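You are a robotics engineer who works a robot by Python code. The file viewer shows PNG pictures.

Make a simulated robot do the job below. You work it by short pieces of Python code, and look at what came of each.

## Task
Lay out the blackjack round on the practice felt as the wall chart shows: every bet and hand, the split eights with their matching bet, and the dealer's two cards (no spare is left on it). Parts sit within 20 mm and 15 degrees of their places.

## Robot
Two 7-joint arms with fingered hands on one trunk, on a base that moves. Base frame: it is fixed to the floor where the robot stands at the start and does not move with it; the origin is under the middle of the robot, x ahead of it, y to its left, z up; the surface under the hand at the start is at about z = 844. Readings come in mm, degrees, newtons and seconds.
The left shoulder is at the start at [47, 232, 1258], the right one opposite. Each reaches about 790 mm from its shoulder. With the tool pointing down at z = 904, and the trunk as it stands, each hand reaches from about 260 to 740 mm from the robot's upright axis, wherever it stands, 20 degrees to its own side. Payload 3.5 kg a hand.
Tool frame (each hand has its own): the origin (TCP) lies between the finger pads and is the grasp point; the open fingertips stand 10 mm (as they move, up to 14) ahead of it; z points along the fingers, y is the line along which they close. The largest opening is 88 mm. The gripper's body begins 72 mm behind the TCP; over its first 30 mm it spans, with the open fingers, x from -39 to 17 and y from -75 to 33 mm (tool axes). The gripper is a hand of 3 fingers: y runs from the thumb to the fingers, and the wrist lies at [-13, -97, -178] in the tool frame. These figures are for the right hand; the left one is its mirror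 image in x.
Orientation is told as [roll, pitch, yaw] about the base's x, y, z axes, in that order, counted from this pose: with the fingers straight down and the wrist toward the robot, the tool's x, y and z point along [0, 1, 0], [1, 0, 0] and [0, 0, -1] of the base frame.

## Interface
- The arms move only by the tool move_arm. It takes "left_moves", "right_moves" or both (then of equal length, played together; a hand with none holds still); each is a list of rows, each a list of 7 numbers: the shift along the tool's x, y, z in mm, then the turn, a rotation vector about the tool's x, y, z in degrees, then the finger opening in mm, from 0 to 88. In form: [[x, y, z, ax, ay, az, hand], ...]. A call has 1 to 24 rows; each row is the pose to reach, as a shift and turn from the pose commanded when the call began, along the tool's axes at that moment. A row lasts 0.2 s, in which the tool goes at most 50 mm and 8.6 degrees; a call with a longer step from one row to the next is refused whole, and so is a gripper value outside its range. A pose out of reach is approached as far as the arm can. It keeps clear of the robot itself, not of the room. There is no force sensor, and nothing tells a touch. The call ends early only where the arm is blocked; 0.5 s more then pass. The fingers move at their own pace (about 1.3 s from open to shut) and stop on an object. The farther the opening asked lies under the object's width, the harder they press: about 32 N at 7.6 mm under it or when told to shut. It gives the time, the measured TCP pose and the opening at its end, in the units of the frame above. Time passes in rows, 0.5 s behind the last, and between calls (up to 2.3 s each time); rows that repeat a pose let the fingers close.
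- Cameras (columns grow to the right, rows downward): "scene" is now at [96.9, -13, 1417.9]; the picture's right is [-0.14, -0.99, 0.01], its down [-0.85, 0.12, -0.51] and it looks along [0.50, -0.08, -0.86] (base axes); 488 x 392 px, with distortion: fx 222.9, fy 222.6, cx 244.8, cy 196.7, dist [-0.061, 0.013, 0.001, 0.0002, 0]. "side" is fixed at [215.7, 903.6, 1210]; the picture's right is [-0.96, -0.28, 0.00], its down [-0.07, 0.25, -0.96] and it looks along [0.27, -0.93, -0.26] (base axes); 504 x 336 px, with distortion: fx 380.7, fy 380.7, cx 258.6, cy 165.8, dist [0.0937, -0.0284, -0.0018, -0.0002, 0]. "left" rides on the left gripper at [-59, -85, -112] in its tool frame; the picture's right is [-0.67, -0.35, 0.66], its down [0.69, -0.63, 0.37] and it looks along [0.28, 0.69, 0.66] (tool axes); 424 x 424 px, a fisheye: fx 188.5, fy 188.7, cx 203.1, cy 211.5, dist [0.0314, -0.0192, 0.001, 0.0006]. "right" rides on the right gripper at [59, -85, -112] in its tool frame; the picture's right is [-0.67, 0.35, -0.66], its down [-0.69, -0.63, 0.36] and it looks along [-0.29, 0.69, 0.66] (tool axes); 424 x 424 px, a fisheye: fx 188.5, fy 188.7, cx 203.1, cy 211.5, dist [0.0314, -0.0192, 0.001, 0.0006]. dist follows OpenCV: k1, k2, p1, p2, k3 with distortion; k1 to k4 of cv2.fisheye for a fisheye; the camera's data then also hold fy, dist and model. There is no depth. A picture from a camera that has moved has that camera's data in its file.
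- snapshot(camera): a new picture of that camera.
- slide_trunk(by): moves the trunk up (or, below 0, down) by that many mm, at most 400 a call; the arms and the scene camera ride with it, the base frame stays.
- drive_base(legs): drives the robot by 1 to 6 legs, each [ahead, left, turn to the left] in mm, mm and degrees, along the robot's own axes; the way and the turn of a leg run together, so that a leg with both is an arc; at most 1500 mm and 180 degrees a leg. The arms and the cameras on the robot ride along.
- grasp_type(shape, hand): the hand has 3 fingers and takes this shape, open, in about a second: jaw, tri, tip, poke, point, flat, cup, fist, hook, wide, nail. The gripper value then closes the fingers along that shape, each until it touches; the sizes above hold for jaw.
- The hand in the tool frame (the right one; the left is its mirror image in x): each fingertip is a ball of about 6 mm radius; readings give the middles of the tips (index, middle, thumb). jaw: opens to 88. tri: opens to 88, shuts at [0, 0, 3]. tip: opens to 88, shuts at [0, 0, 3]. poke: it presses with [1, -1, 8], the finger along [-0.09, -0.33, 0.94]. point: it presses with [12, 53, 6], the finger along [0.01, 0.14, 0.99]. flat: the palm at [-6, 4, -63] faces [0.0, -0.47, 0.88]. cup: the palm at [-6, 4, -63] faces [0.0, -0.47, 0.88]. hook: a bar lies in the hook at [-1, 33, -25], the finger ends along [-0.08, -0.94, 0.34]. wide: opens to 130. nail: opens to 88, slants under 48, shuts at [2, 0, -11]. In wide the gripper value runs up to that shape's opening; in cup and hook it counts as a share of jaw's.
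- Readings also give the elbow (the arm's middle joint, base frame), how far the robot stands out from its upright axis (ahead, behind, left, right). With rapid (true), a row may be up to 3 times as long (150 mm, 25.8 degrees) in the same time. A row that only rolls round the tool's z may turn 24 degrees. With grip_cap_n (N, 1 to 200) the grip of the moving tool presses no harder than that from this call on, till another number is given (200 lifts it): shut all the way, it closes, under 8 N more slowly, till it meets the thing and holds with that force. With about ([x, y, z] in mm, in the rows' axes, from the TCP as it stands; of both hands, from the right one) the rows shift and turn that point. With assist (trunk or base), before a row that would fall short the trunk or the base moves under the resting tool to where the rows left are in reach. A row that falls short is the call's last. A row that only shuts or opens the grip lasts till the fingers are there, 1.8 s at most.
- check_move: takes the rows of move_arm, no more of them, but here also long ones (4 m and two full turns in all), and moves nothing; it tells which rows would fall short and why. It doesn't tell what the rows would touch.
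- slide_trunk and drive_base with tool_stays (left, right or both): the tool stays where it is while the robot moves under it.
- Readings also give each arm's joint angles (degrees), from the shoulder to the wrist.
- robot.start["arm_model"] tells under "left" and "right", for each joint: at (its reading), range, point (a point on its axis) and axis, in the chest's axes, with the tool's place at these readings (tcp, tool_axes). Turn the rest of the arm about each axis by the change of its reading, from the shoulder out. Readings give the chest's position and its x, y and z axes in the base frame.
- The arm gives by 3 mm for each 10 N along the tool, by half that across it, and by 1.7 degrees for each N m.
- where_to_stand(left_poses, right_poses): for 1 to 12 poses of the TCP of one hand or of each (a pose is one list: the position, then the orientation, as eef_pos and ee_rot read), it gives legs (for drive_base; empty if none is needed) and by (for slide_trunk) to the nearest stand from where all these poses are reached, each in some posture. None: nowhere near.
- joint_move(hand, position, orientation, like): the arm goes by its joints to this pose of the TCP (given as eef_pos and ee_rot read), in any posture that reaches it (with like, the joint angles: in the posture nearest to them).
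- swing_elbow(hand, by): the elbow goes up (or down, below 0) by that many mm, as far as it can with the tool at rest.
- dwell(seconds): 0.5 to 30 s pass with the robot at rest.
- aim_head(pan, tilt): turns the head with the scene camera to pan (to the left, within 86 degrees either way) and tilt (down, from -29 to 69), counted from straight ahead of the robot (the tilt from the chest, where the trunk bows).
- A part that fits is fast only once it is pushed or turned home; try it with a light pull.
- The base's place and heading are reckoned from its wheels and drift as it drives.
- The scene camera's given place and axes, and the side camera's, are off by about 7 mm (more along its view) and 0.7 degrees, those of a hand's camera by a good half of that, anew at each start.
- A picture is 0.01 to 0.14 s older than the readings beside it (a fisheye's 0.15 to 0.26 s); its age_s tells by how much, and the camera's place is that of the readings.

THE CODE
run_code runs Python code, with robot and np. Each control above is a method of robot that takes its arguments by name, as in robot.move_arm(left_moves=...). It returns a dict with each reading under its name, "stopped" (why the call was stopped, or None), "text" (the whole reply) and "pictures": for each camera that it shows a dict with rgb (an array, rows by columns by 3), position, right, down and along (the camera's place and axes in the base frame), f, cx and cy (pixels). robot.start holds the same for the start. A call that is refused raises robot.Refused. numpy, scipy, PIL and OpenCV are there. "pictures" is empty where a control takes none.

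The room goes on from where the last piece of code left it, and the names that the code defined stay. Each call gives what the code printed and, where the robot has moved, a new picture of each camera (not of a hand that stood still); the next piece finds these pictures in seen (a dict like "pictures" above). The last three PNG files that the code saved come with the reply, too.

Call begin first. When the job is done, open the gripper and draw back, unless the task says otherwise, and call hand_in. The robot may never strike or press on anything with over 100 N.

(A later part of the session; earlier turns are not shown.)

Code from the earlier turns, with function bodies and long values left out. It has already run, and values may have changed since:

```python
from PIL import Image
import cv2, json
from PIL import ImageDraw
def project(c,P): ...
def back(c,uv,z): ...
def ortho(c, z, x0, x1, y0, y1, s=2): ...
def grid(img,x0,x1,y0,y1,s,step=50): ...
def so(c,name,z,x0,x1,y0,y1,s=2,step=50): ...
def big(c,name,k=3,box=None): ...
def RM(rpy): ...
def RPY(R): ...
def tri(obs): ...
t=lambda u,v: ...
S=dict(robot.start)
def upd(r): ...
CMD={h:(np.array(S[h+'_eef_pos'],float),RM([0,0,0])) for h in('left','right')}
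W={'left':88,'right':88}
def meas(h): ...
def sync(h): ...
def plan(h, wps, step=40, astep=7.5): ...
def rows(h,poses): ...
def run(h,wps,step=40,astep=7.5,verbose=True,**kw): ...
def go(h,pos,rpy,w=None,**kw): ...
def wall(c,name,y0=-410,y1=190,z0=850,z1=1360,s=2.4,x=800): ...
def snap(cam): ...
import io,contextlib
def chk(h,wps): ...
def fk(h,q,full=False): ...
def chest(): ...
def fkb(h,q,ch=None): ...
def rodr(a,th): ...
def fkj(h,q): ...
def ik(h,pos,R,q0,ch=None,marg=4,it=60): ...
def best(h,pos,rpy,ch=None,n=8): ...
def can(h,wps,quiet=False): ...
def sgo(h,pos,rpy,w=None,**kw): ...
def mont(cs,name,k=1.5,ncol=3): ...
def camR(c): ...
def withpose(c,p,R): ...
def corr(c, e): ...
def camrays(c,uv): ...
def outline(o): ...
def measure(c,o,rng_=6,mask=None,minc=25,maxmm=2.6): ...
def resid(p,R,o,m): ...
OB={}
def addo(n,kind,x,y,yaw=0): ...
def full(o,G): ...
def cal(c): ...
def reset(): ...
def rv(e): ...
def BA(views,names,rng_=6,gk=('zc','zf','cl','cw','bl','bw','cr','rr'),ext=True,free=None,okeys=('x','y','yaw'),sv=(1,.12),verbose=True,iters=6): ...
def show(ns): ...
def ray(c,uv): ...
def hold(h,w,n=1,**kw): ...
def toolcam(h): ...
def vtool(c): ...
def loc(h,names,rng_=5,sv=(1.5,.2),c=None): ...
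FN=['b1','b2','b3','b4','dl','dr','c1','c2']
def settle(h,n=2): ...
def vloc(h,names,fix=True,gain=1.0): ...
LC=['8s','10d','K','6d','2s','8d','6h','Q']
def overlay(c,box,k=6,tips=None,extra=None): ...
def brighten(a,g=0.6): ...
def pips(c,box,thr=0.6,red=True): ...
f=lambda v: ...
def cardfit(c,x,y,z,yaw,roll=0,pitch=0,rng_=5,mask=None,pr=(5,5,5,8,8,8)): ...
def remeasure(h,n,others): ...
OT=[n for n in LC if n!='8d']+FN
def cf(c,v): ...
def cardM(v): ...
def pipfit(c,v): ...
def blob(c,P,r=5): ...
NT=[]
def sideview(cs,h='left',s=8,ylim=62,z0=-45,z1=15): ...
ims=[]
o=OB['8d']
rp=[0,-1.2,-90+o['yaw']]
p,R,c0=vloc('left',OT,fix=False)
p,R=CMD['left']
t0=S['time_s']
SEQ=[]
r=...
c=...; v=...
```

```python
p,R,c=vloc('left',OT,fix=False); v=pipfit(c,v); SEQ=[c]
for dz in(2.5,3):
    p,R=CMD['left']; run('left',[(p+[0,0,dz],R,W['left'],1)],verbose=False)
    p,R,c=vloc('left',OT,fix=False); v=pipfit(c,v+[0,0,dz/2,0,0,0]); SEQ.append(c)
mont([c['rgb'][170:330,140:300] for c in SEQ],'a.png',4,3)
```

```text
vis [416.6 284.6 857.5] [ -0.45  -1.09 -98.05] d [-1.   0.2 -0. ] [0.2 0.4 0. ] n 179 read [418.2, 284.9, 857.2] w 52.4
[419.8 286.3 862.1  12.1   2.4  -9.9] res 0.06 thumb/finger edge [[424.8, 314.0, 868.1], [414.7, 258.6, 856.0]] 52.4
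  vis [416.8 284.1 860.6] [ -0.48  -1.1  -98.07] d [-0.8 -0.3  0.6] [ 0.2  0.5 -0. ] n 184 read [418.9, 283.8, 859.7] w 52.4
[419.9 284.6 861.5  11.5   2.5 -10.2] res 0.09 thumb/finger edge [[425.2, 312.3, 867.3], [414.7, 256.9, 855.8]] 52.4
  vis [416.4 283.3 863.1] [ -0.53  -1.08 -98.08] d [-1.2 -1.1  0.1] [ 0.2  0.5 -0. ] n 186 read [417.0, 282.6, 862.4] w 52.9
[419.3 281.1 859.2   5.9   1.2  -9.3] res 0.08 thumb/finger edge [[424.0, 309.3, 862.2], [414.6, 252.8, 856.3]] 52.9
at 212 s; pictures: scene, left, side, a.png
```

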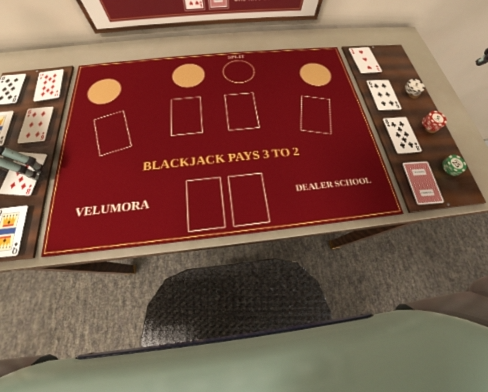

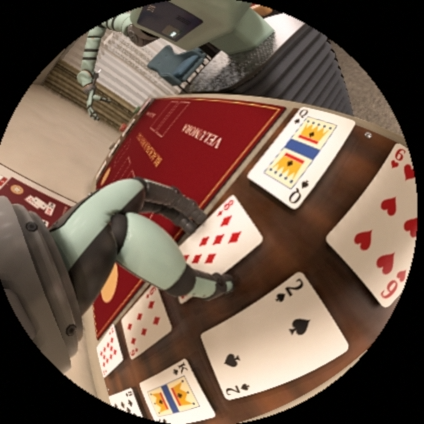

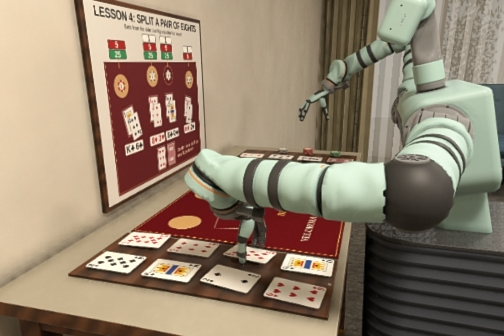

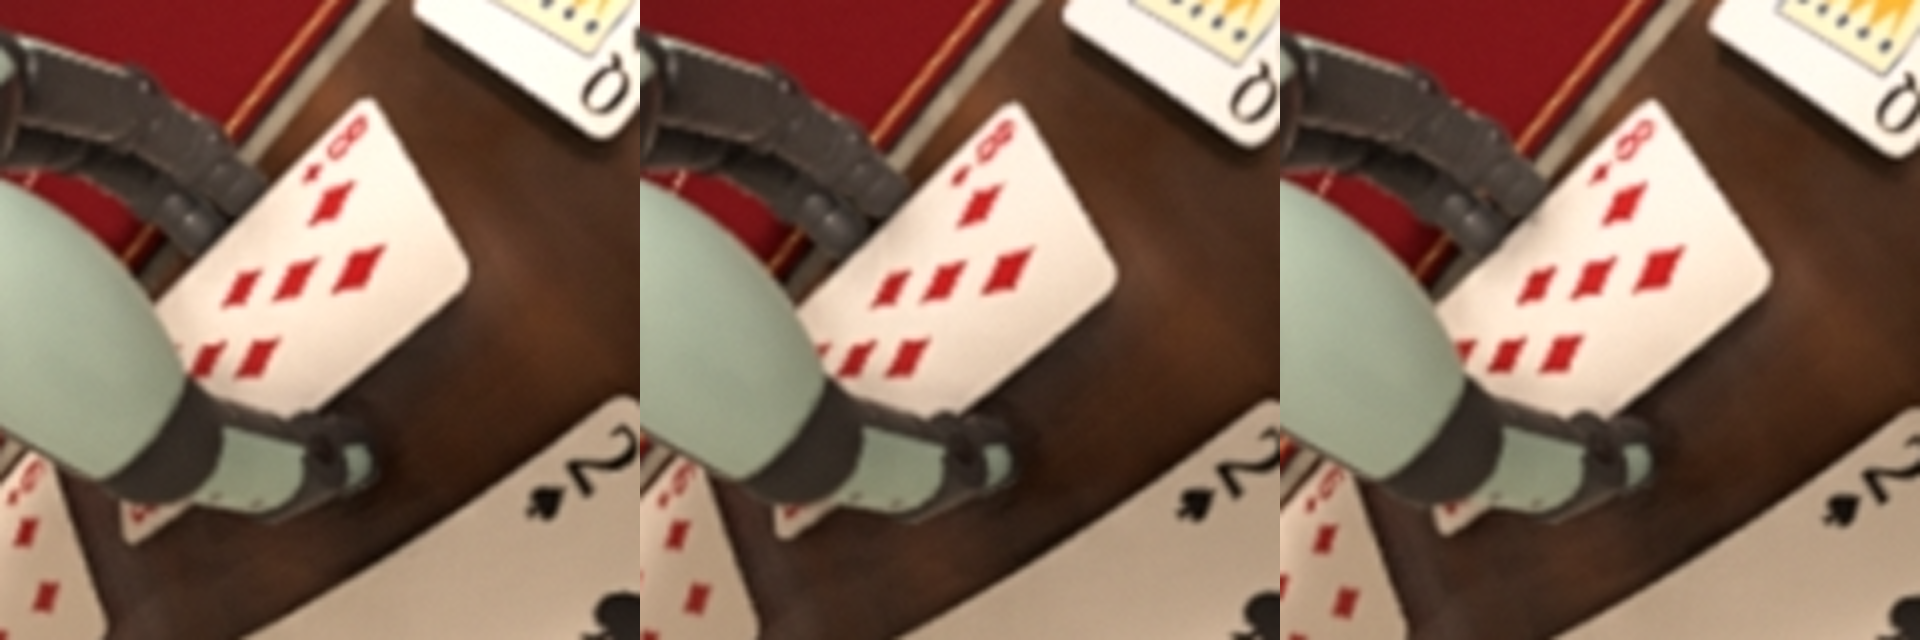

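```python
hold('left',65,8); p,R,c=vloc('left',OT); v=pipfit(c,v)
def servo(h,tg,rp,names,tol=0.35,n=4,w=None):
    tg=np.array(tg,float)
    for i in range(n):
        go(h,tg,rp,w,step=3,verbose=False); p,R,c=vloc(h,names,gain=1 if i==0 else .7)
        if abs(p[2]-tg[2])<tol and np.abs(p-tg)[:2].max()<0.9 and np.abs(RPY(R)-rp)[:2].max()<0.45: break
    return p,R,c
rp=[0,0,-90+v[5]]
p,R,c=servo('left',[v[0]-1.2,v[1]-.7,856.8],rp,OT); v=pipfit(c,v)
hold('left',60,6); hold('left',55.5,8)
p,R,c=vloc('left',OT,fix=False); v=pipfit(c,v); print(S['left_fingertips'])
p,R,c=vloc('left',OT,fix=False); v=pipfit(c,v); print(S['left_fingertips'])
```

```text
vis [416.3 283.3 863.1] [ -0.53  -1.09 -98.08] d [-1.3 -1.1  0.1] [ 0.2  0.5 -0. ] n 186 read [417.0, 282.6, 862.4] w 64.4
[419.2 281.6 858.1  -0.3   0.3  -9.3] res 0.05 thumb/finger edge [[423.9, 310.0, 857.9], [414.6, 253.2, 858.2]] 64.4
  vis [418.2 282.4 857.1] [  0.33   0.09 -99.43] d [0.2 1.5 0.3] [ 0.  -0.3 -0.1] n 183 read [419.4, 281.2, 855.4] w 64.5
  vis [418.1 281.  856.8] [ -0.23   0.04 -99.43] d [0.1 0.1 0. ] [ 0.1  0.2 -0.1] n 178 read [420.2, 280.8, 855.9] w 64.8
[419.2 281.5 857.9  -0.5   0.5  -9.5] res 0.04 thumb/finger edge [[424.0, 309.9, 857.7], [414.5, 253.1, 858.2]] 64.8
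  vis [417.8 281.  857. ] [ -0.22   0.01 -99.47] d [-0.3  0.   0.2] [-0.   0.1 -0.1] n 177 read [419.9, 280.7, 856.1] w 55.3
[419.5 281.3 858.3  -1.9   0.1  -7.7] res 0.03 thumb/finger edge [[423.3, 309.8, 857.4], [415.6, 252.7, 859.3]] 55.3
[[-7.3, 33.9, 2.9], [7.5, 32.9, 2.8], [1.0, -34.7, 1.2]]
  vis [417.9 281.  856.9] [ -0.23   0.03 -99.48] d [-0.2  0.   0.1] [ 0.   0.1 -0.1] n 179 read [420.1, 280.9, 856.0] w 55.9
[419.6 281.2 858.2  -1.8   0.1  -7.6] res 0.05 thumb/finger edge [[423.4, 309.7, 857.3], [415.8, 252.7, 859.1]] 55.9
[[-7.3, 33.9, 2.9], [8.2, 33.6, 2.2], [1.0, -34.7, 1.2]]
at 223 s; pictures: scene, left, side
```

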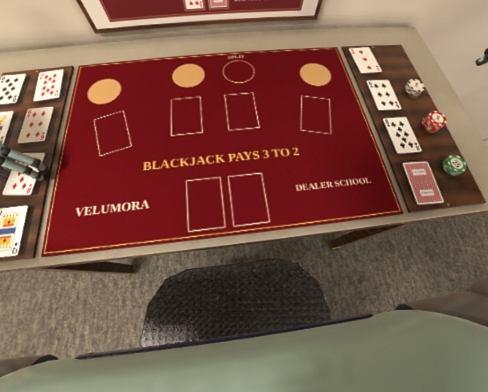

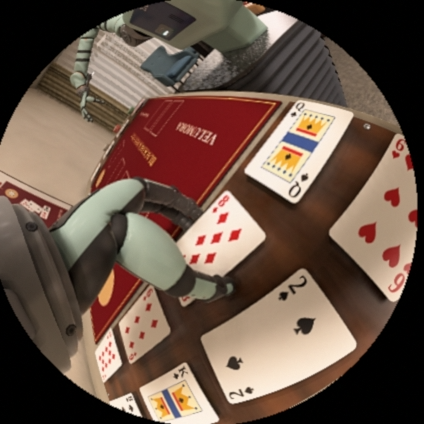

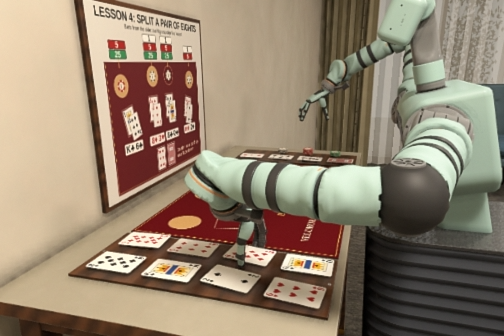

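```python
SEQ=[]
for dz in(3,3,0):
    p,R=CMD['left']; run('left',[(p+[0,0,dz],R,W['left'],1)],verbose=False)
    p,R,c=vloc('left',OT,fix=False); v=pipfit(c,v+[0,0,dz/2,0,0,0]); SEQ.append(c)
mont([c['rgb'][170:330,140:300] for c in SEQ],'a.png',4,3)
```

```text
vis [418.2 280.7 858.9] [ -0.27   0.09 -99.44] d [ 0.1 -0.3 -0.9] [ 0.1  0.1 -0.1] n 179 read [419.2, 279.8, 858.2] w 55.7
[420.2 280.7 858.7  -3.8  -0.3  -8.1] res 0.02 thumb/finger edge [[424.3, 309.1, 856.8], [416.2, 252.2, 860.6]] 55.7
  vis [417.9 280.5 862.7] [ -0.31   0.06 -99.47] d [-0.2 -0.5 -0.1] [ 0.   0.1 -0.1] n 189 read [418.6, 280.3, 862.6] w 55.7
[420.  280.7 857.7  -0.5   0.3  -7. ] res 0.08 thumb/finger edge [[423.5, 309.2, 857.4], [416.5, 252.1, 857.9]] 55.7
  vis [417.9 280.5 862.6] [ -0.28   0.11 -99.47] d [-0.2 -0.5 -0.2] [ 0.1  0.1 -0.1] n 189 read [418.6, 280.4, 862.5] w 55.7
[420.  280.7 857.7  -0.4   0.3  -7. ] res 0.07 thumb/finger edge [[423.5, 309.3, 857.5], [416.5, 252.1, 858.0]] 55.7
at 226 s; pictures: scene, left, side, a.png
```

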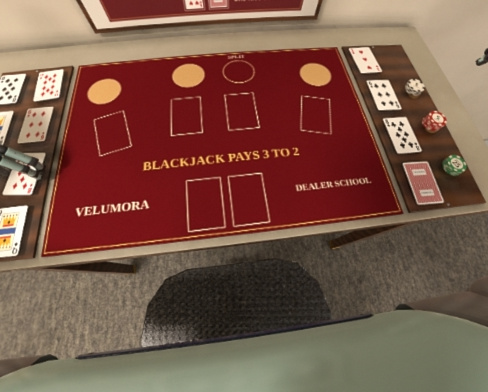

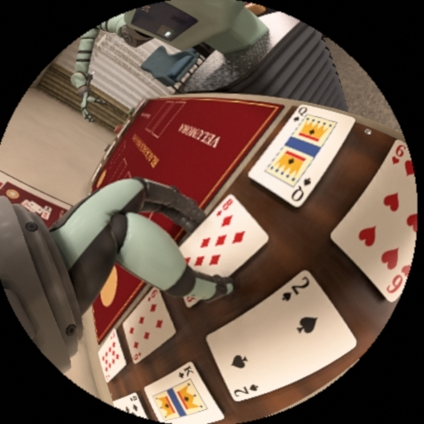

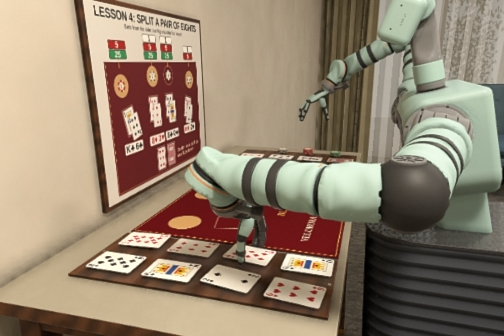

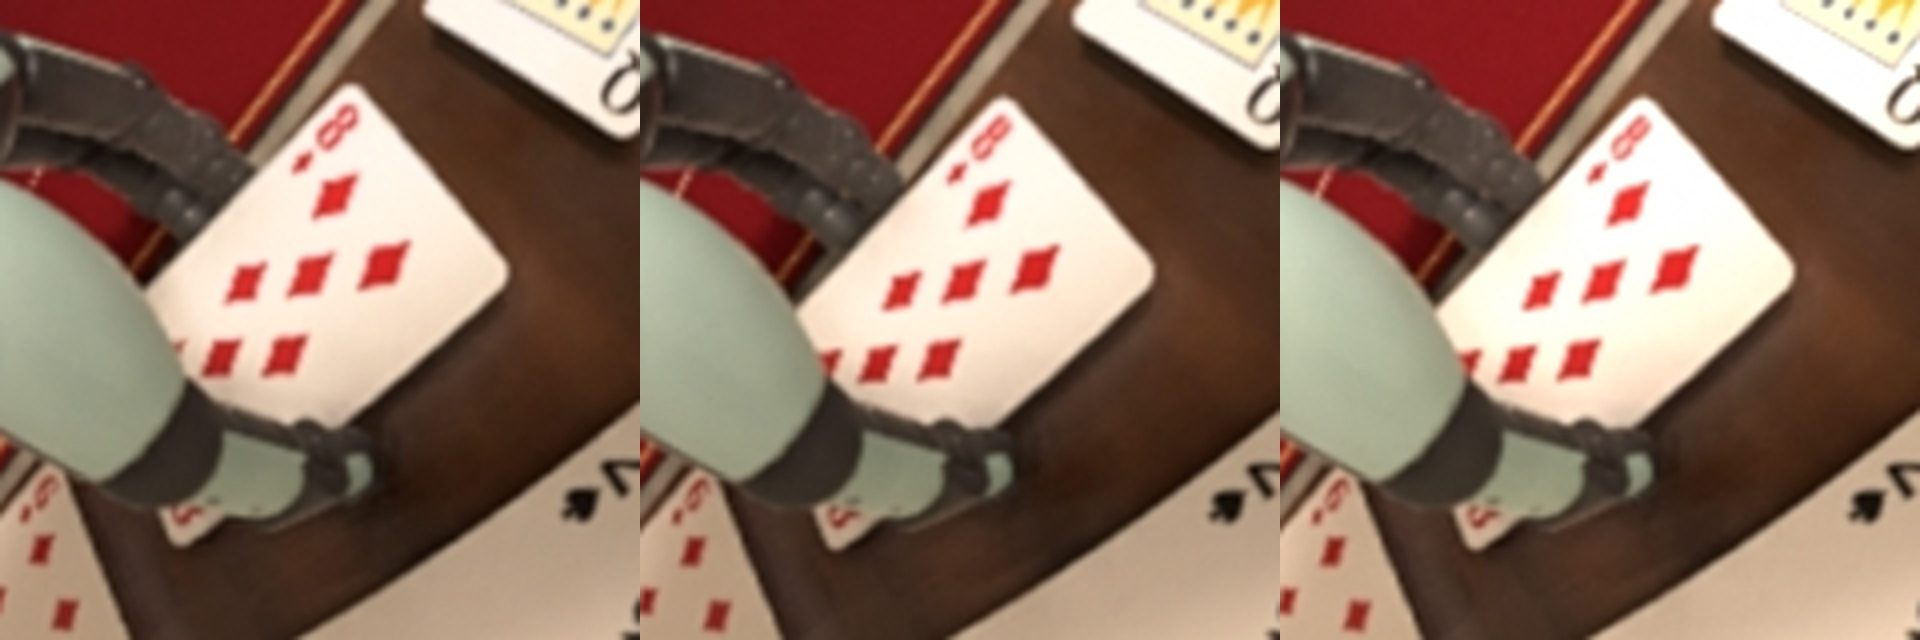

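```python
hold('left',64,6)
rp=[0,-2,-90+v[5]]
p,R,c=servo('left',[v[0]-1.2,v[1]+.3,857.7],rp,OT); v=pipfit(c,v)
hold('left',60,6); hold('left',54.8,8)
p,R,c=vloc('left',OT,fix=False); v=pipfit(c,v); print(S['left_fingertips'])
```

```text
vis [419.3 280.6 857.2] [  0.07  -2.06 -96.69] d [ 0.5 -0.4 -0.5] [-0.1 -0.1  0.3] n 176 read [421.2, 280.0, 856.1] w 62.9
  vis [418.5 281.  857.7] [  0.05  -2.03 -97.18] d [-0.3 -0.   0. ] [-0.  -0.  -0.2] n 178 read [419.3, 280.3, 857.6] w 62.9
[420.  280.9 857.9  -0.3   0.2  -7. ] res 0.03 thumb/finger edge [[423.5, 309.5, 857.7], [416.5, 252.3, 858.0]] 62.9
  vis [418.5 281.  857.7] [  0.07  -2.02 -97.17] d [-0.1 -0.  -0. ] [-0. -0. -0.] n 179 read [419.3, 280.3, 857.6] w 54.4
[420.9 282.3 859.6   5.5   1.   -8.3] res 0.1 thumb/finger edge [[425.1, 310.7, 862.4], [416.7, 254.0, 856.9]] 54.4
[[-6.6, 33.1, 3.1], [6.9, 34.2, 2.5], [0.6, -33.7, 2.6]]
at 234 s; pictures: scene, left, side
```

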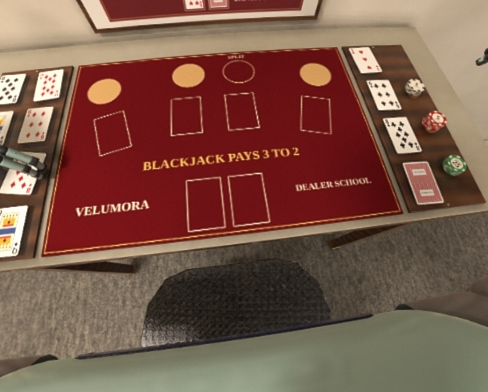

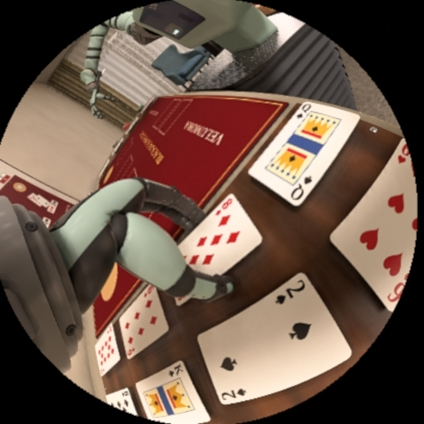

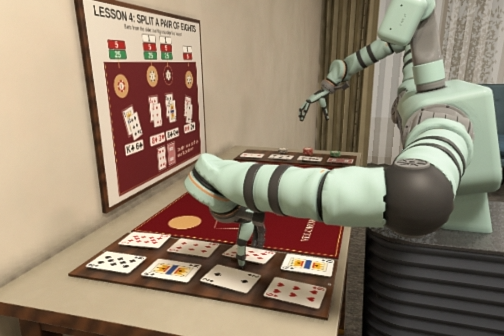

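```python
pp=CMD['left'][0].copy()
go('left',[pp[0],pp[1]+1,856.2],[0,0.8,rp[2]],step=.6,astep=1,verbose=False)
p,R,c=vloc('left',OT,fix=False); v=pipfit(c,v); SEQ=[c]; print(S['left_fingertips'])
for dz in(3,3,0):
    p,R=CMD['left']; run('left',[(p+[0,0,dz],R,W['left'],1)],verbose=False)
    p,R,c=vloc('left',OT,fix=False); v=pipfit(c,v+[0,0,dz/2,0,0,0]); SEQ.append(c)
mont([c['rgb'][170:330,140:300] for c in SEQ],'a.png',3,4)
```

```text
vis [418.1 281.8 856.7] [ -0.17   0.51 -97.3 ] d [-0.4 -0.2  0.5] [-0.3  0.2 -0.3] n 181 read [419.3, 281.6, 855.3] w 54.9
[420.7 282.8 859.7   5.7   1.3  -8.3] res 0.06 thumb/finger edge [[424.9, 311.1, 862.6], [416.5, 254.4, 856.9]] 54.9
[[-6.6, 33.1, 3.1], [6.9, 34.2, 2.5], [0.6, -33.7, 2.6]]
  vis [418.5 281.6 859.2] [ -0.22   0.7  -97.27] d [-0.  -0.4  0. ] [-0.1  0.2 -0.3] n 183 read [419.6, 282.2, 859.3] w 54.5
[421.  282.5 860.3   9.    1.4  -5.6] res 0.06 thumb/finger edge [[423.9, 310.8, 864.8], [418.2, 254.2, 855.8]] 54.5
  vis [418.9 282.  862. ] [ -0.24   0.7  -97.27] d [ 0.3 -0.  -0.2] [-0.1  0.3 -0.3] n 190 read [420.4, 282.5, 861.2] w 54.5
[421.2 281.6 859.5   6.7   1.   -6.1] res 0.05 thumb/finger edge [[424.3, 310.0, 862.9], [418.1, 253.2, 856.2]] 54.5
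  vis [418.9 282.  862. ] [ -0.24   0.7  -97.27] d [ 0.3 -0.  -0.2] [-0.1  0.3 -0.3] n 189 read [420.4, 282.4, 861.2] w 54.5
[421.2 281.6 859.5   6.7   1.   -6.1] res 0.05 thumb/finger edge [[424.3, 310.0, 862.9], [418.1, 253.1, 856.2]] 54.5
at 239 s; pictures: scene, left, side, a.png
```

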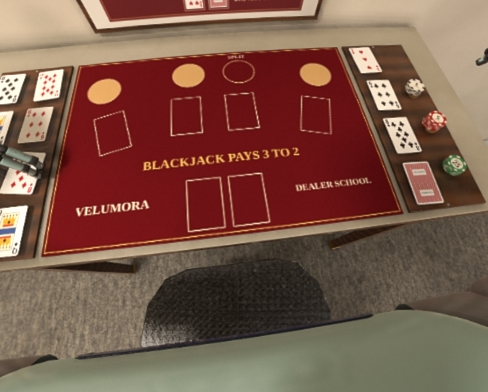

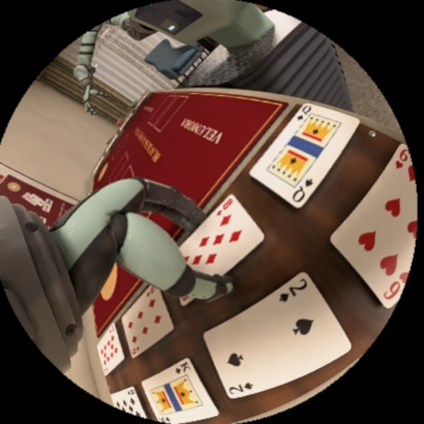

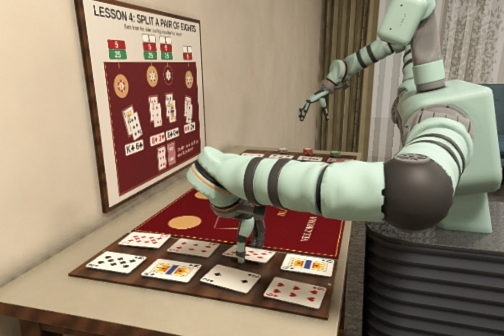

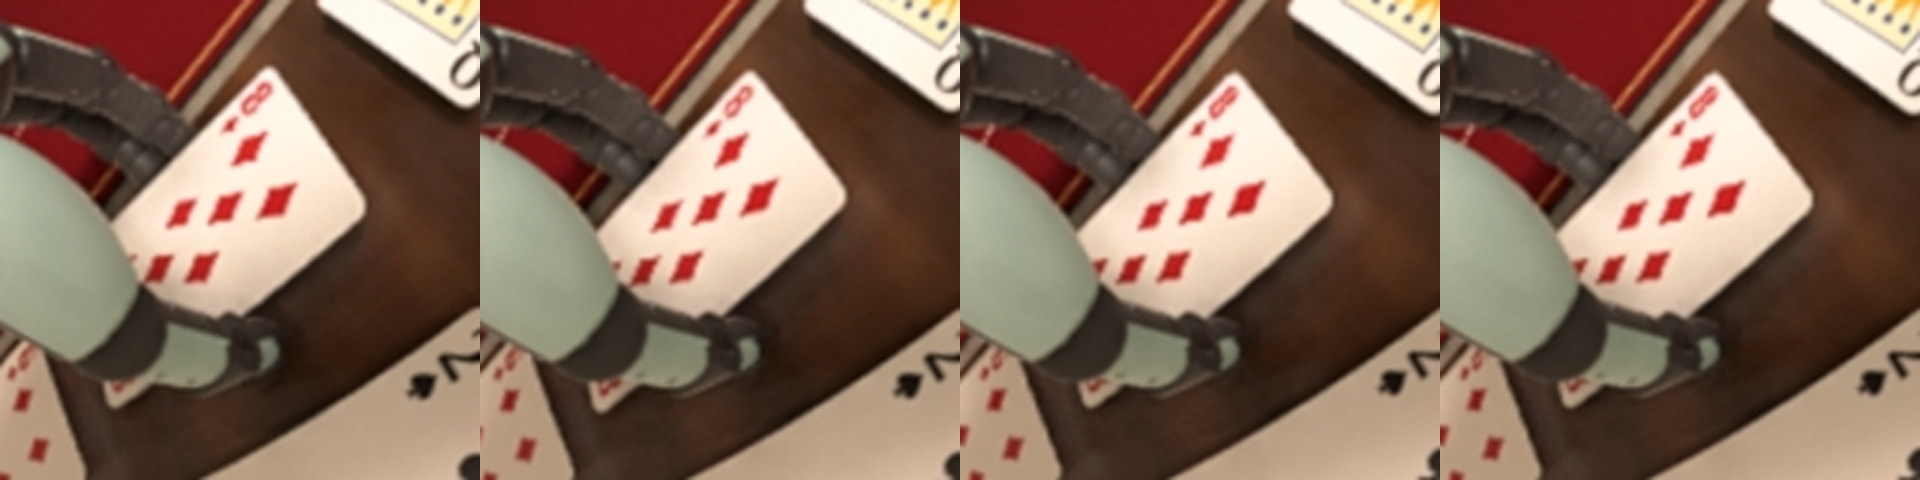

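```python
hold('left',66,8); p,R=CMD['left']; run('left',[(p+[0,0,25],R,66,6)],verbose=False)
go('left',[445,282,900],[0,0,-93],66,verbose=False)
v,k,c=remeasure('left','8d',LC+FN); OB['8d'].update(x=v[0],y=v[1],yaw=v[5]); v[2]=857.7; v[3:5]=0
upd(robot.grasp_type(shape='nail',hand='left')); W['left']=88
hold('left',64,6,grip_cap_n=3)
rp=[0,0,-90+v[5]]
go('left',[v[0]-1.2,v[1]-.7,875],rp,64,verbose=False); vloc('left',OT)
go('left',[v[0]-1.2,v[1]-.7,860],rp,64,step=6,verbose=False); vloc('left',OT)
p,R,c=servo('left',[v[0]-1.2,v[1]-.7,853.5],rp,OT); v=pipfit(c,v); print(S['left_fingertips']); SEQ=[c]
hold('left',59,6,grip_cap_n=1); p,R,c=servo('left',[v[0]-1.2,v[1]-.7,851.5],rp,OT); v=pipfit(c,v); print(S['left_fingertips']); SEQ.append(c)
mont([c['rgb'][170:330,140:300] for c in SEQ],'a.png',4,3)
```

```text
vis [445.7 282.  897.9] [  0.03   0.05 -93.29] d [ 0.7  0.  -2.1] [ 0.  -0.  -0.3] n 231 read [447.8, 282.2, 897.8] w 65.3
  card 8d [421.5 282.1 858.2   0.8   1.   -6.6] 29
  vis [421.3 279.3 876.8] [ -0.08   0.08 -96.29] d [ 1.  -2.1  1.8] [0.1 0.1 0.3] n 205 read [423.5, 278.9, 876.1] w 63.5
  vis [419.  282.8 860.4] [ -0.15  -0.01 -96.8 ] d [-1.3  1.4  0.4] [ 0.   0.1 -0.2] n 188 read [420.9, 283.4, 860.3] w 63.5
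  vis [419.8 281.8 852.7] [  0.42  -0.03 -96.24] d [-0.6  0.5 -0.8] [-0.1 -0.4  0.3] n 175 read [421.7, 282.1, 852.4] w 63.5
  vis [419.6 281.1 853.4] [ -0.16  -0.06 -96.74] d [-0.7 -0.3 -0.1] [-0.   0.2 -0.2] n 176 read [419.9, 281.5, 852.0] w 63.5
[421.2 282.  857.7  -0.5   0.2  -6.4] res 0.07 thumb/finger edge [[424.4, 310.6, 857.5], [418.0, 253.4, 858.0]] 63.5
[[-0.4, 37.8, -0.7], [6.2, -2.9, -40.4], [-0.1, -38.5, -1.7]]
  vis [419.9 280.9 851.6] [ -0.17  -0.01 -96.74] d [-0.2 -0.4  0.1] [ 0.   0.2 -0.2] n 174 read [421.0, 280.0, 850.2] w 61.3
[421.2 281.8 857.7  -0.3   0.2  -6.4] res 0.03 thumb/finger edge [[424.5, 310.4, 857.5], [418.0, 253.2, 857.8]] 61.3
[[0.1, 35.2, -2.9], [6.6, -3.2, -40.9], [0.5, -36.3, -2.9]]
at 255 s; pictures: scene, left, side, a.png
```

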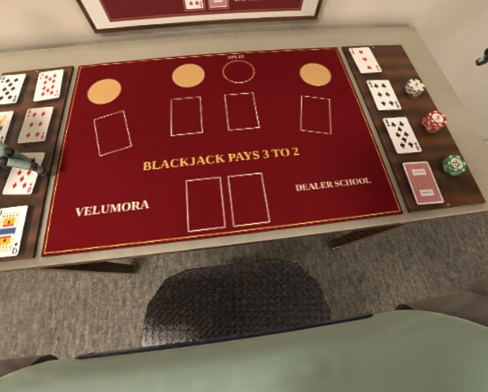

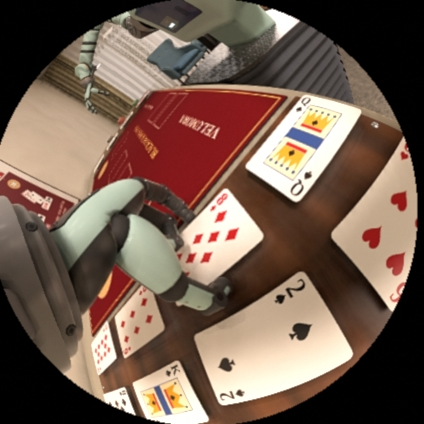

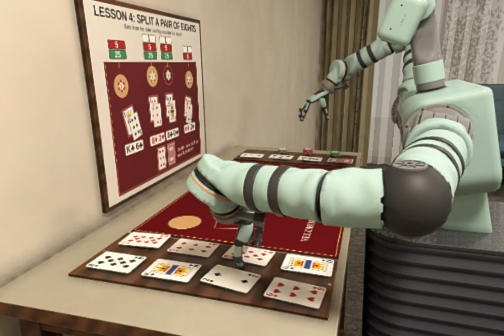

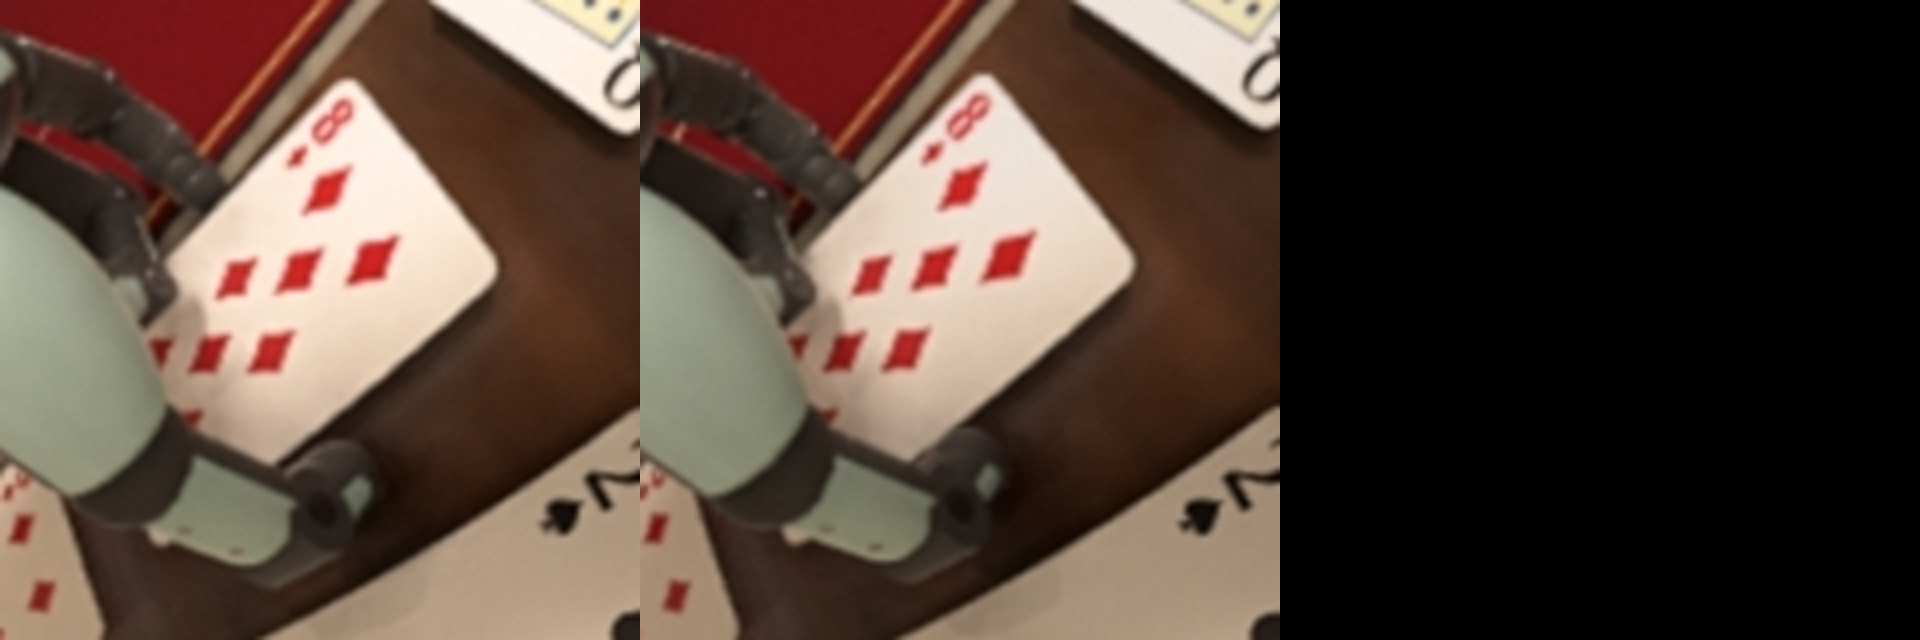

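```python
go('left',[v[0]-1.2,v[1]-.7,852.2],rp,59,verbose=False)
SEQ=[]
hold('left',45,1)
for i in range(3):
    p,R,c=vloc('left',OT,fix=False); v=pipfit(c,v); SEQ.append(c); print(S['left_fingertips'])
mont([c['rgb'][170:330,140:300] for c in SEQ],'a.png',4,3)
```

```text
vis [421.1 281.2 851.6] [  0.1    0.03 -96.39] d [ 1.1  0.1 -0.6] [ 0.  -0.1  0.2] n 173 read [422.8, 280.1, 852.2] w 49.3
[420.5 282.3 862.1 -13.8  -1.1  -6.6] res 0.05 thumb/finger edge [[423.9, 310.1, 855.2], [417.2, 254.6, 869.0]] 49.3
[[-0.3, 30.5, -10.0], [6.6, -3.2, -40.9], [0.9, -30.5, -11.5]]
  vis [421.1 281.2 851.6] [  0.1    0.03 -96.39] d [ 1.1  0.1 -0.6] [ 0.  -0.1  0.2] n 171 read [422.8, 280.1, 852.2] w 49.3
[420.5 282.6 862.  -13.7  -0.9  -6.7] res 0.03 thumb/finger edge [[423.9, 310.3, 855.2], [417.1, 254.8, 868.8]] 49.3
[[-0.3, 30.5, -10.0], [6.6, -3.2, -40.9], [0.9, -30.5, -11.5]]
  vis [421.1 281.2 851.6] [  0.11   0.04 -96.38] d [ 1.1  0.1 -0.6] [ 0.  -0.1  0.2] n 174 read [422.8, 280.1, 852.2] w 49.3
[420.5 283.  861.8 -13.6  -1.2  -6.5] res 0.06 thumb/finger edge [[423.9, 310.8, 855.0], [417.2, 255.2, 868.5]] 49.3
[[-0.3, 30.5, -10.0], [6.6, -3.2, -40.9], [0.9, -30.5, -11.5]]
at 259 s; pictures: scene, left, side, a.png
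```

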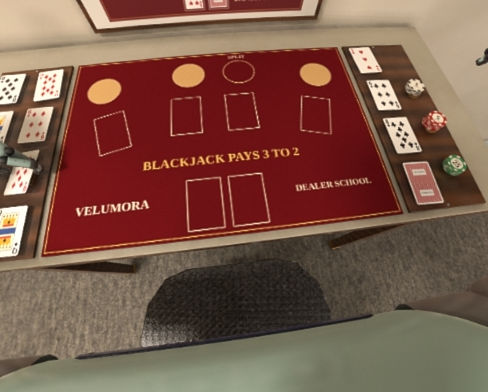

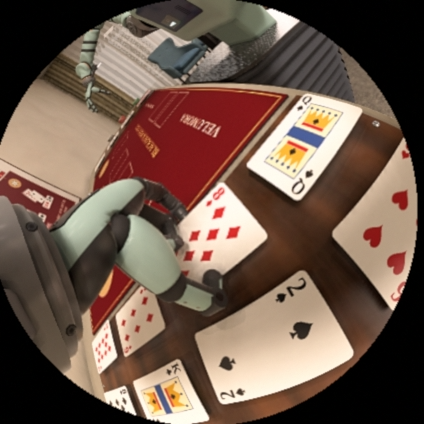

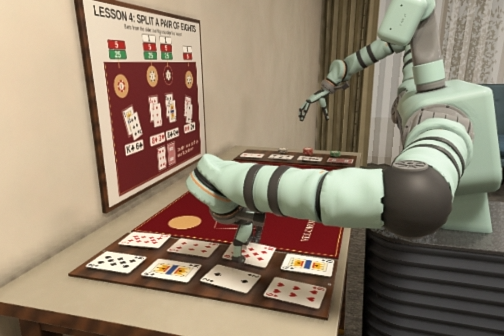

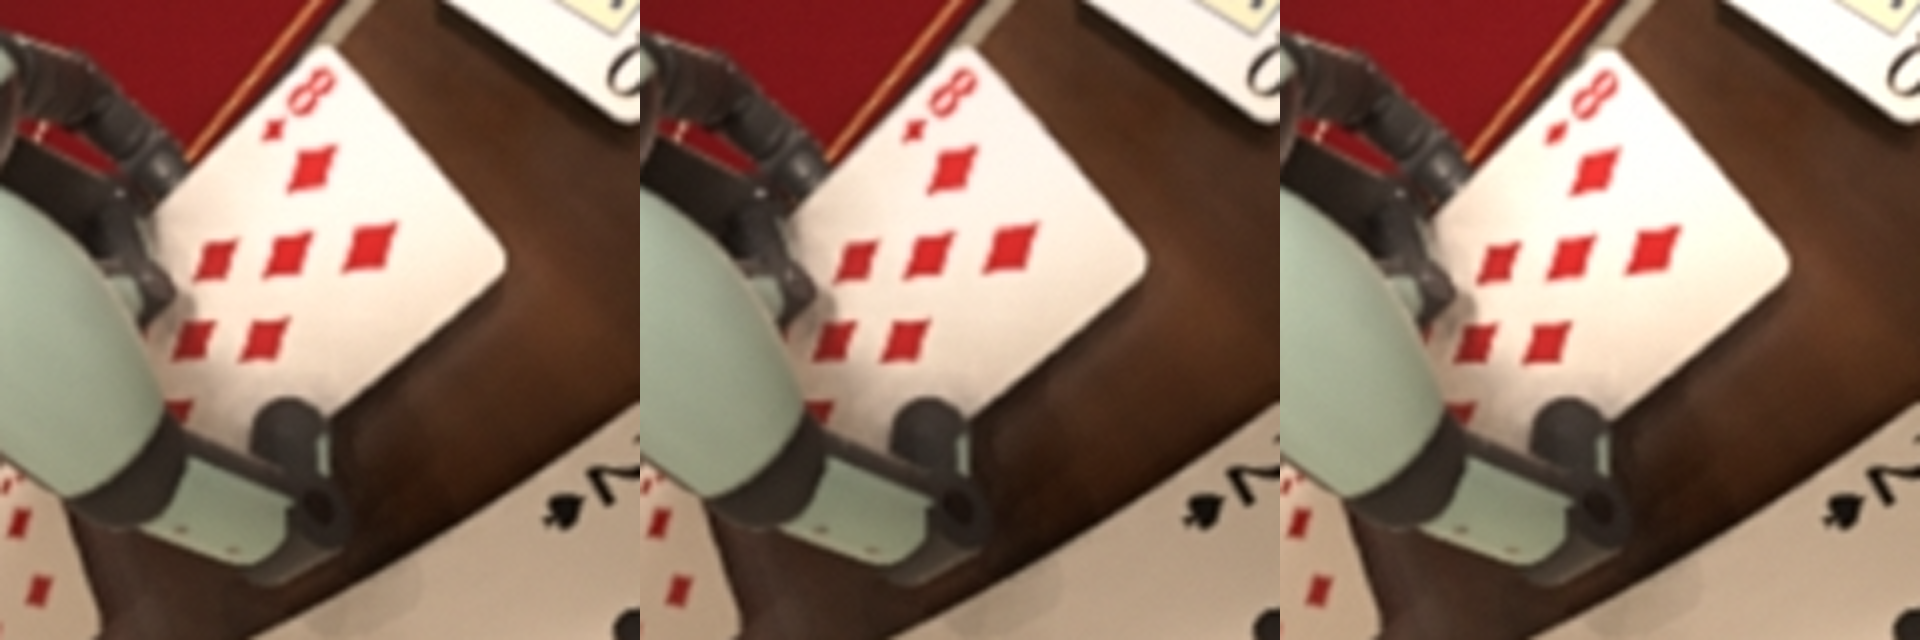

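```python
p,R=CMD['left']; run('left',[(p+[0,0,1],R,56,1)]+[(p+[0,0,2],R,63,1)]*3,verbose=False)
p,R,c=vloc('left',OT,fix=False); v=pipfit(c,np.array([420.5,283.5,857.7,0,0,-6.5]))
p,R=CMD['left']; run('left',[(p+[0,0,35],R,63,6)],verbose=False)
upd(robot.grasp_type(shape='tri',hand='left')); W['left']=88
hold('left',64,6,grip_cap_n=3)
p,R,c=vloc('left',OT); v=pipfit(c,v)
def trial(z,pitch,w,dx=-1.2,dy=-.7):
    global v
    rp=[0,pitch,-90+v[5]]
    if CMD['left'][0][2]>870:
        go('left',[v[0]+dx,v[1]+dy,872],rp,64,step=10,verbose=False); vloc('left',OT)
    with contextlib.redirect_stdout(io.StringIO()):
        hold('left',60,4,grip_cap_n=1)
        p,R,c=servo('left',[v[0]+dx,v[1]+dy,z],rp,OT,tol=.2); v=pipfit(c,v)
    print('at',np.round(p,1),np.round(RPY(R),2),'card',np.round(v,1))
    hold('left',w,8)
    p,R,c=vloc('left',OT,fix=False); v=pipfit(c,v); print(S['left_fingertips']); return c
c=trial(856.9,-0.8,53)
```

```text
vis [420.6 281.5 854.6] [  0.09   0.02 -96.4 ] d [0.5 0.4 0.4] [ 0.  -0.1  0.2] n 177 read [420.9, 282.2, 853.4] w 62.5
[420.6 287.7 860.7 -12.9  -0.7  -6.8] res 0.08 thumb/finger edge [[424.1, 315.6, 854.3], [417.2, 259.9, 867.1]] 62.5
  vis [420.4 281.4 889.7] [ -0.02   0.05 -96.44] d [0.4 0.2 0.5] [0.1 0.  0.1] n 214 read [422.4, 280.5, 889.6] w 65.4
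[420.7 286.9 857.7  -0.5  -0.   -6.7] res 0.05 thumb/finger edge [[424.0, 315.5, 857.5], [417.3, 258.3, 858.0]] 65.4
  vis [418.8 286.1 871.4] [ -0.19  -0.84 -96.47] d [-0.7 -0.1 -0.6] [-0.   0.2  0.2] n 196 read [420.4, 286.5, 871.0] w 65.4
at [419.2 286.6 856.8] [  0.18  -0.93 -96.83] card [420.6 287.2 857.9  -0.4   0.3  -6.8]
  vis [419.2 286.7 856.8] [  0.17  -0.91 -96.84] d [-0.1  0.2  0. ] [-0. -0. -0.] n 177 read [420.6, 286.3, 856.5] w 53.6
[419.4 287.  860.7  -5.5   2.6  -9.9] res 0.07 thumb/finger edge [[424.2, 315.2, 858.0], [414.5, 258.7, 863.5]] 53.6
[[-6.8, 31.8, 3.6], [7.9, 31.5, 2.9], [-0.1, -33.9, 2.3]]
at 275 s; pictures: scene, left, side
```

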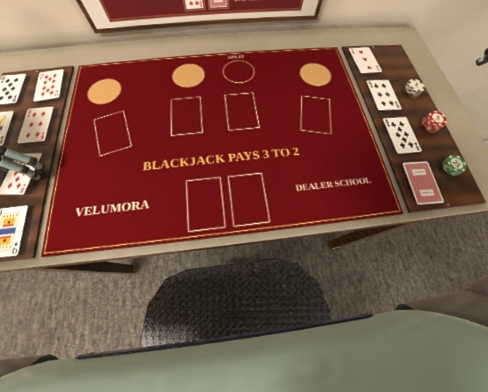

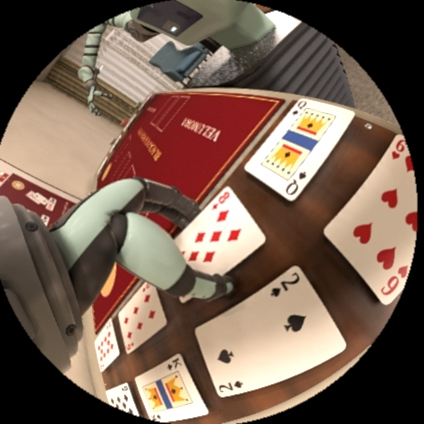

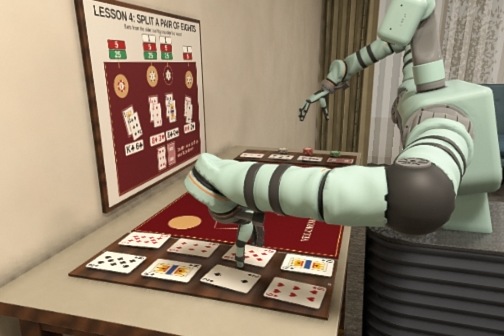

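```python
hold('left',62,8,grip_cap_n=3); p,R,c=vloc('left',OT); v=pipfit(c,np.array([419.5,287,857.7,0,0,-9]))
c=trial(857.7,-2,55.6,dy=288.5-v[1])
```

```text
vis [419.2 286.6 856.7] [  0.18  -0.96 -96.83] d [-0.   0.2 -0.1] [-0.1 -0.  -0. ] n 176 read [420.6, 286.3, 856.4] w 62.3
[419.6 287.4 857.8  -0.3   0.2  -8.5] res 0.02 thumb/finger edge [[423.9, 315.9, 857.6], [415.4, 258.9, 857.9]] 62.3
at [418.2 288.9 858.5] [  0.    -2.02 -98.83] card [419.8 288.1 857.7  -0.5   0.2  -9.1]
  vis [418.3 288.1 858. ] [  0.01  -2.   -98.82] d [-0.  -0.6 -0.3] [ 0.  -0.  -0.1] n 178 read [420.5, 287.4, 856.7] w 56.0
[419.9 288.7 858.2   0.9   0.2  -8.7] res 0.07 thumb/finger edge [[424.3, 317.2, 858.7], [415.5, 260.3, 857.8]] 56.0
[[-7.0, 34.0, 3.3], [7.9, 33.2, 3.3], [0.2, -34.9, 2.9]]
at 286 s; pictures: scene, side
```

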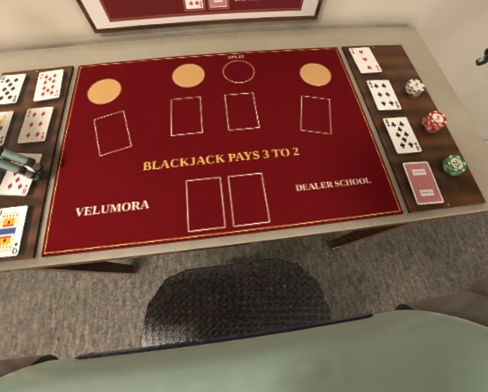

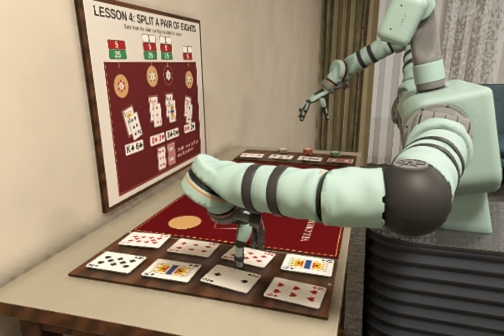

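```python
pp=CMD['left'][0].copy(); yw=RPY(CMD['left'][1])[2]
go('left',[pp[0],pp[1],857.0],[0,-0.3,yw],step=.6,astep=1,verbose=False)
p,R,c=vloc('left',OT,fix=False); v=pipfit(c,v)
hold('left',52.5,8); p,R,c=vloc('left',OT,fix=False); v=pipfit(c,v); print(S['left_fingertips'])
```

```text
vis [418.  288.4 857.3] [ -0.25  -0.24 -98.84] d [-0.3 -0.4  0.3] [ 0.1  0.2 -0.1] n 178 read [418.2, 287.3, 855.0] w 56.0
[419.4 289.2 858.9   2.2   0.8  -8.6] res 0.03 thumb/finger edge [[423.8, 317.6, 860.1], [415.1, 260.7, 857.8]] 56.0
  vis [418.  288.4 857.3] [ -0.25  -0.25 -98.84] d [-0.3 -0.4  0.3] [ 0.1  0.2 -0.1] n 178 read [418.2, 287.3, 855.0] w 51.2
[421.2 289.9 863.7  14.1   2.9 -10.6] res 0.04 thumb/finger edge [[426.7, 317.3, 870.7], [415.8, 262.5, 856.7]] 51.2
[[-7.6, 32.2, 2.7], [8.4, 31.8, 2.8], [0.5, -31.3, 2.7]]
at 290 s; pictures: scene, left, side
```

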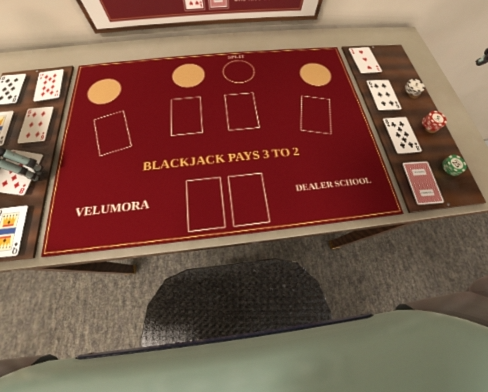

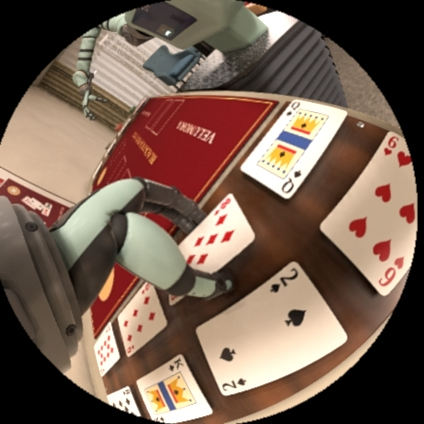

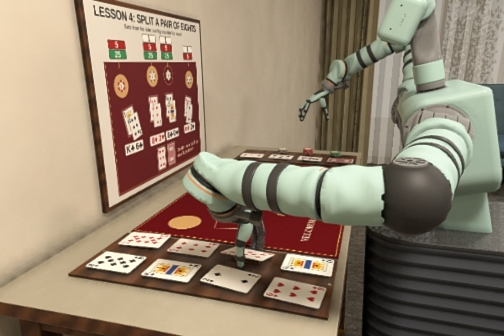

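```python
def quiet(f,*a,**k):
    with contextlib.redirect_stdout(io.StringIO()): return f(*a,**k)
def look(tag=''):
    global v
    p,R,c=quiet(vloc,'left',OT,fix=False); v=quiet(pipfit,c,v); a=RPY(R); s=np.sin(np.radians(a[1]))*35
    E=np.array([[0,28.8,0],[0,-28.8,0]])@cardM(v).T+v[:3]
    print(tag,'T %.1f F %.1f'%(p[2]+s,p[2]-s),'xy',np.round(p[:2],1),'w',S['left_width'],'| thumb %+.1f finger %+.1f'%(E[0,2]-857.6,E[1,2]-857.9),'card',np.round(v,1)); return c
def reopen():
    global v
    quiet(hold,'left',62,8,grip_cap_n=3); p,R,c=quiet(vloc,'left',OT); v=quiet(pipfit,c,np.array([v[0],v[1],857.7,0,0,v[5]]))
def two(w1,w2,z2=855.9,p2=0.8,y=288.5,x=None,yaw=None):
    reopen()
    rp=[0,-2,-90+(v[5] if yaw is None else yaw)]
    quiet(hold,'left',60,4,grip_cap_n=1)
    quiet(servo,'left',[v[0]-1.2 if x is None else x,y,857.8],rp,OT,tol=.3); look('pre')
    hold('left',w1,6); look('s1 ')
    pp=CMD['left'][0].copy()
    go('left',[pp[0],pp[1],z2],[0,p2,rp[2]],step=.7,astep=1,verbose=False); look('low')
    hold('left',w2,8); return look('s2 ')
c=two(55.6,52.5,yaw=-6)
```

```text
pre T 856.7 F 859.0 xy [419.7 288.6] w 59.9 | thumb -0.0 finger +0.0 card [420.9 288.4 857.8  -0.3  -0.  -10.7]
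s1  T 856.7 F 859.0 xy [419.7 288.6] w 55.8 | thumb +2.6 finger -0.5 card [419.6 289.5 858.8   2.8   0.5  -6.8]
low T 856.9 F 856.7 xy [419.8 288. ] w 55.7 | thumb +2.4 finger -0.1 card [419.5 288.9 858.9   2.1   0.6  -7.3]
s2  T 856.7 F 856.4 xy [419.4 287.9] w 52.6 | thumb +1.8 finger +7.7 card [418.1 286.8 862.5  -6.2   5.7  -9.2]
at 303 s; pictures: scene, side
```

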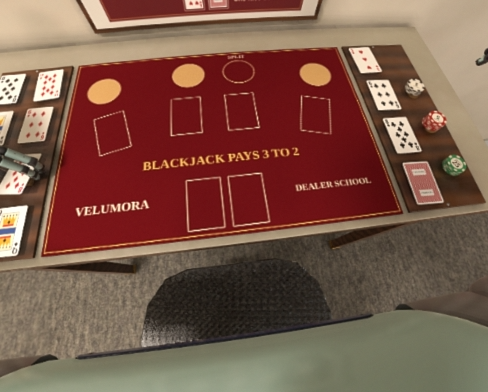

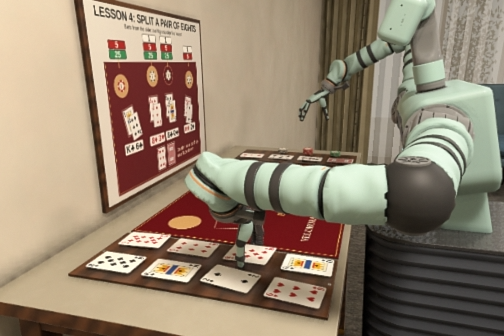

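```python
for dz in(3,3,0):
    p,R=CMD['left']; run('left',[(p+[0,0,dz],R,W['left'],1.5)],verbose=False); v=v+[0,0,dz/2,0,0,0]; c=look('lift')
```

```text
lift T 858.7 F 858.3 xy [419.5 288.4] w 51.8 | thumb +3.9 finger +9.5 card [418.3 287.2 864.4  -5.9   9.2  -9.6]
lift T 862.1 F 861.7 xy [419.  288.7] w 51.8 | thumb +5.9 finger +13.2 card [418.  287.4 867.3  -7.8  12.6 -10.8]
lift T 862.0 F 861.6 xy [418.9 288.6] w 51.8 | thumb +5.9 finger +13.2 card [418.  287.3 867.3  -7.8  12.6 -10.9]
at 306 s; pictures: scene, left, side
```

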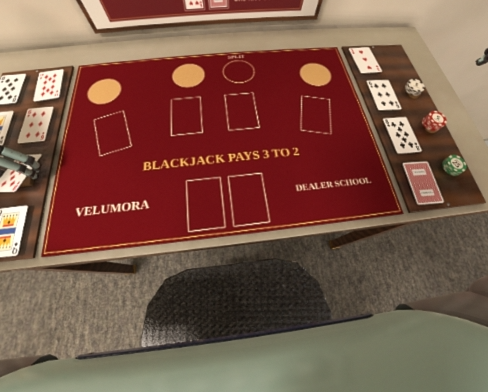

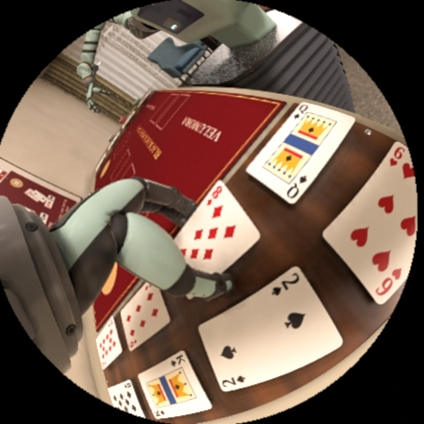

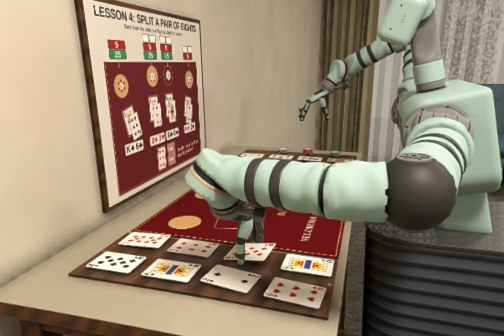

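```python
SEQ=[]
for dz in(3,3):
    p,R=CMD['left']; run('left',[(p+[0,0,dz],R,W['left'],1.5)],verbose=False); v=v+[0,0,dz/2,0,0,0]; c=look('lift'); SEQ.append(c)
    print('pedestal corner height',(cardM(v)@[33,17,0]+v[:3])[2])
mont([c['rgb'][160:330,140:300] for c in SEQ],'a.png',5,2); cs=snap('side'); big(cs,'b.png',8,(190,215,310,290))
```

```text
lift T 864.8 F 864.2 xy [419.5 289.2] w 51.9 | thumb +61.5 finger +26.9 card [405.1 320.4 901.9  37.9  14.7  -4.5]
pedestal corner height 903.6908765891918
lift T 867.5 F 867.0 xy [419.7 288.6] w 51.9 | thumb +62.5 finger +27.7 card [405.2 320.1 902.9  38.4  14.9  -4.5]
pedestal corner height 904.5545208252287
at 308 s; pictures: scene, left, side, a.png, b.png
```

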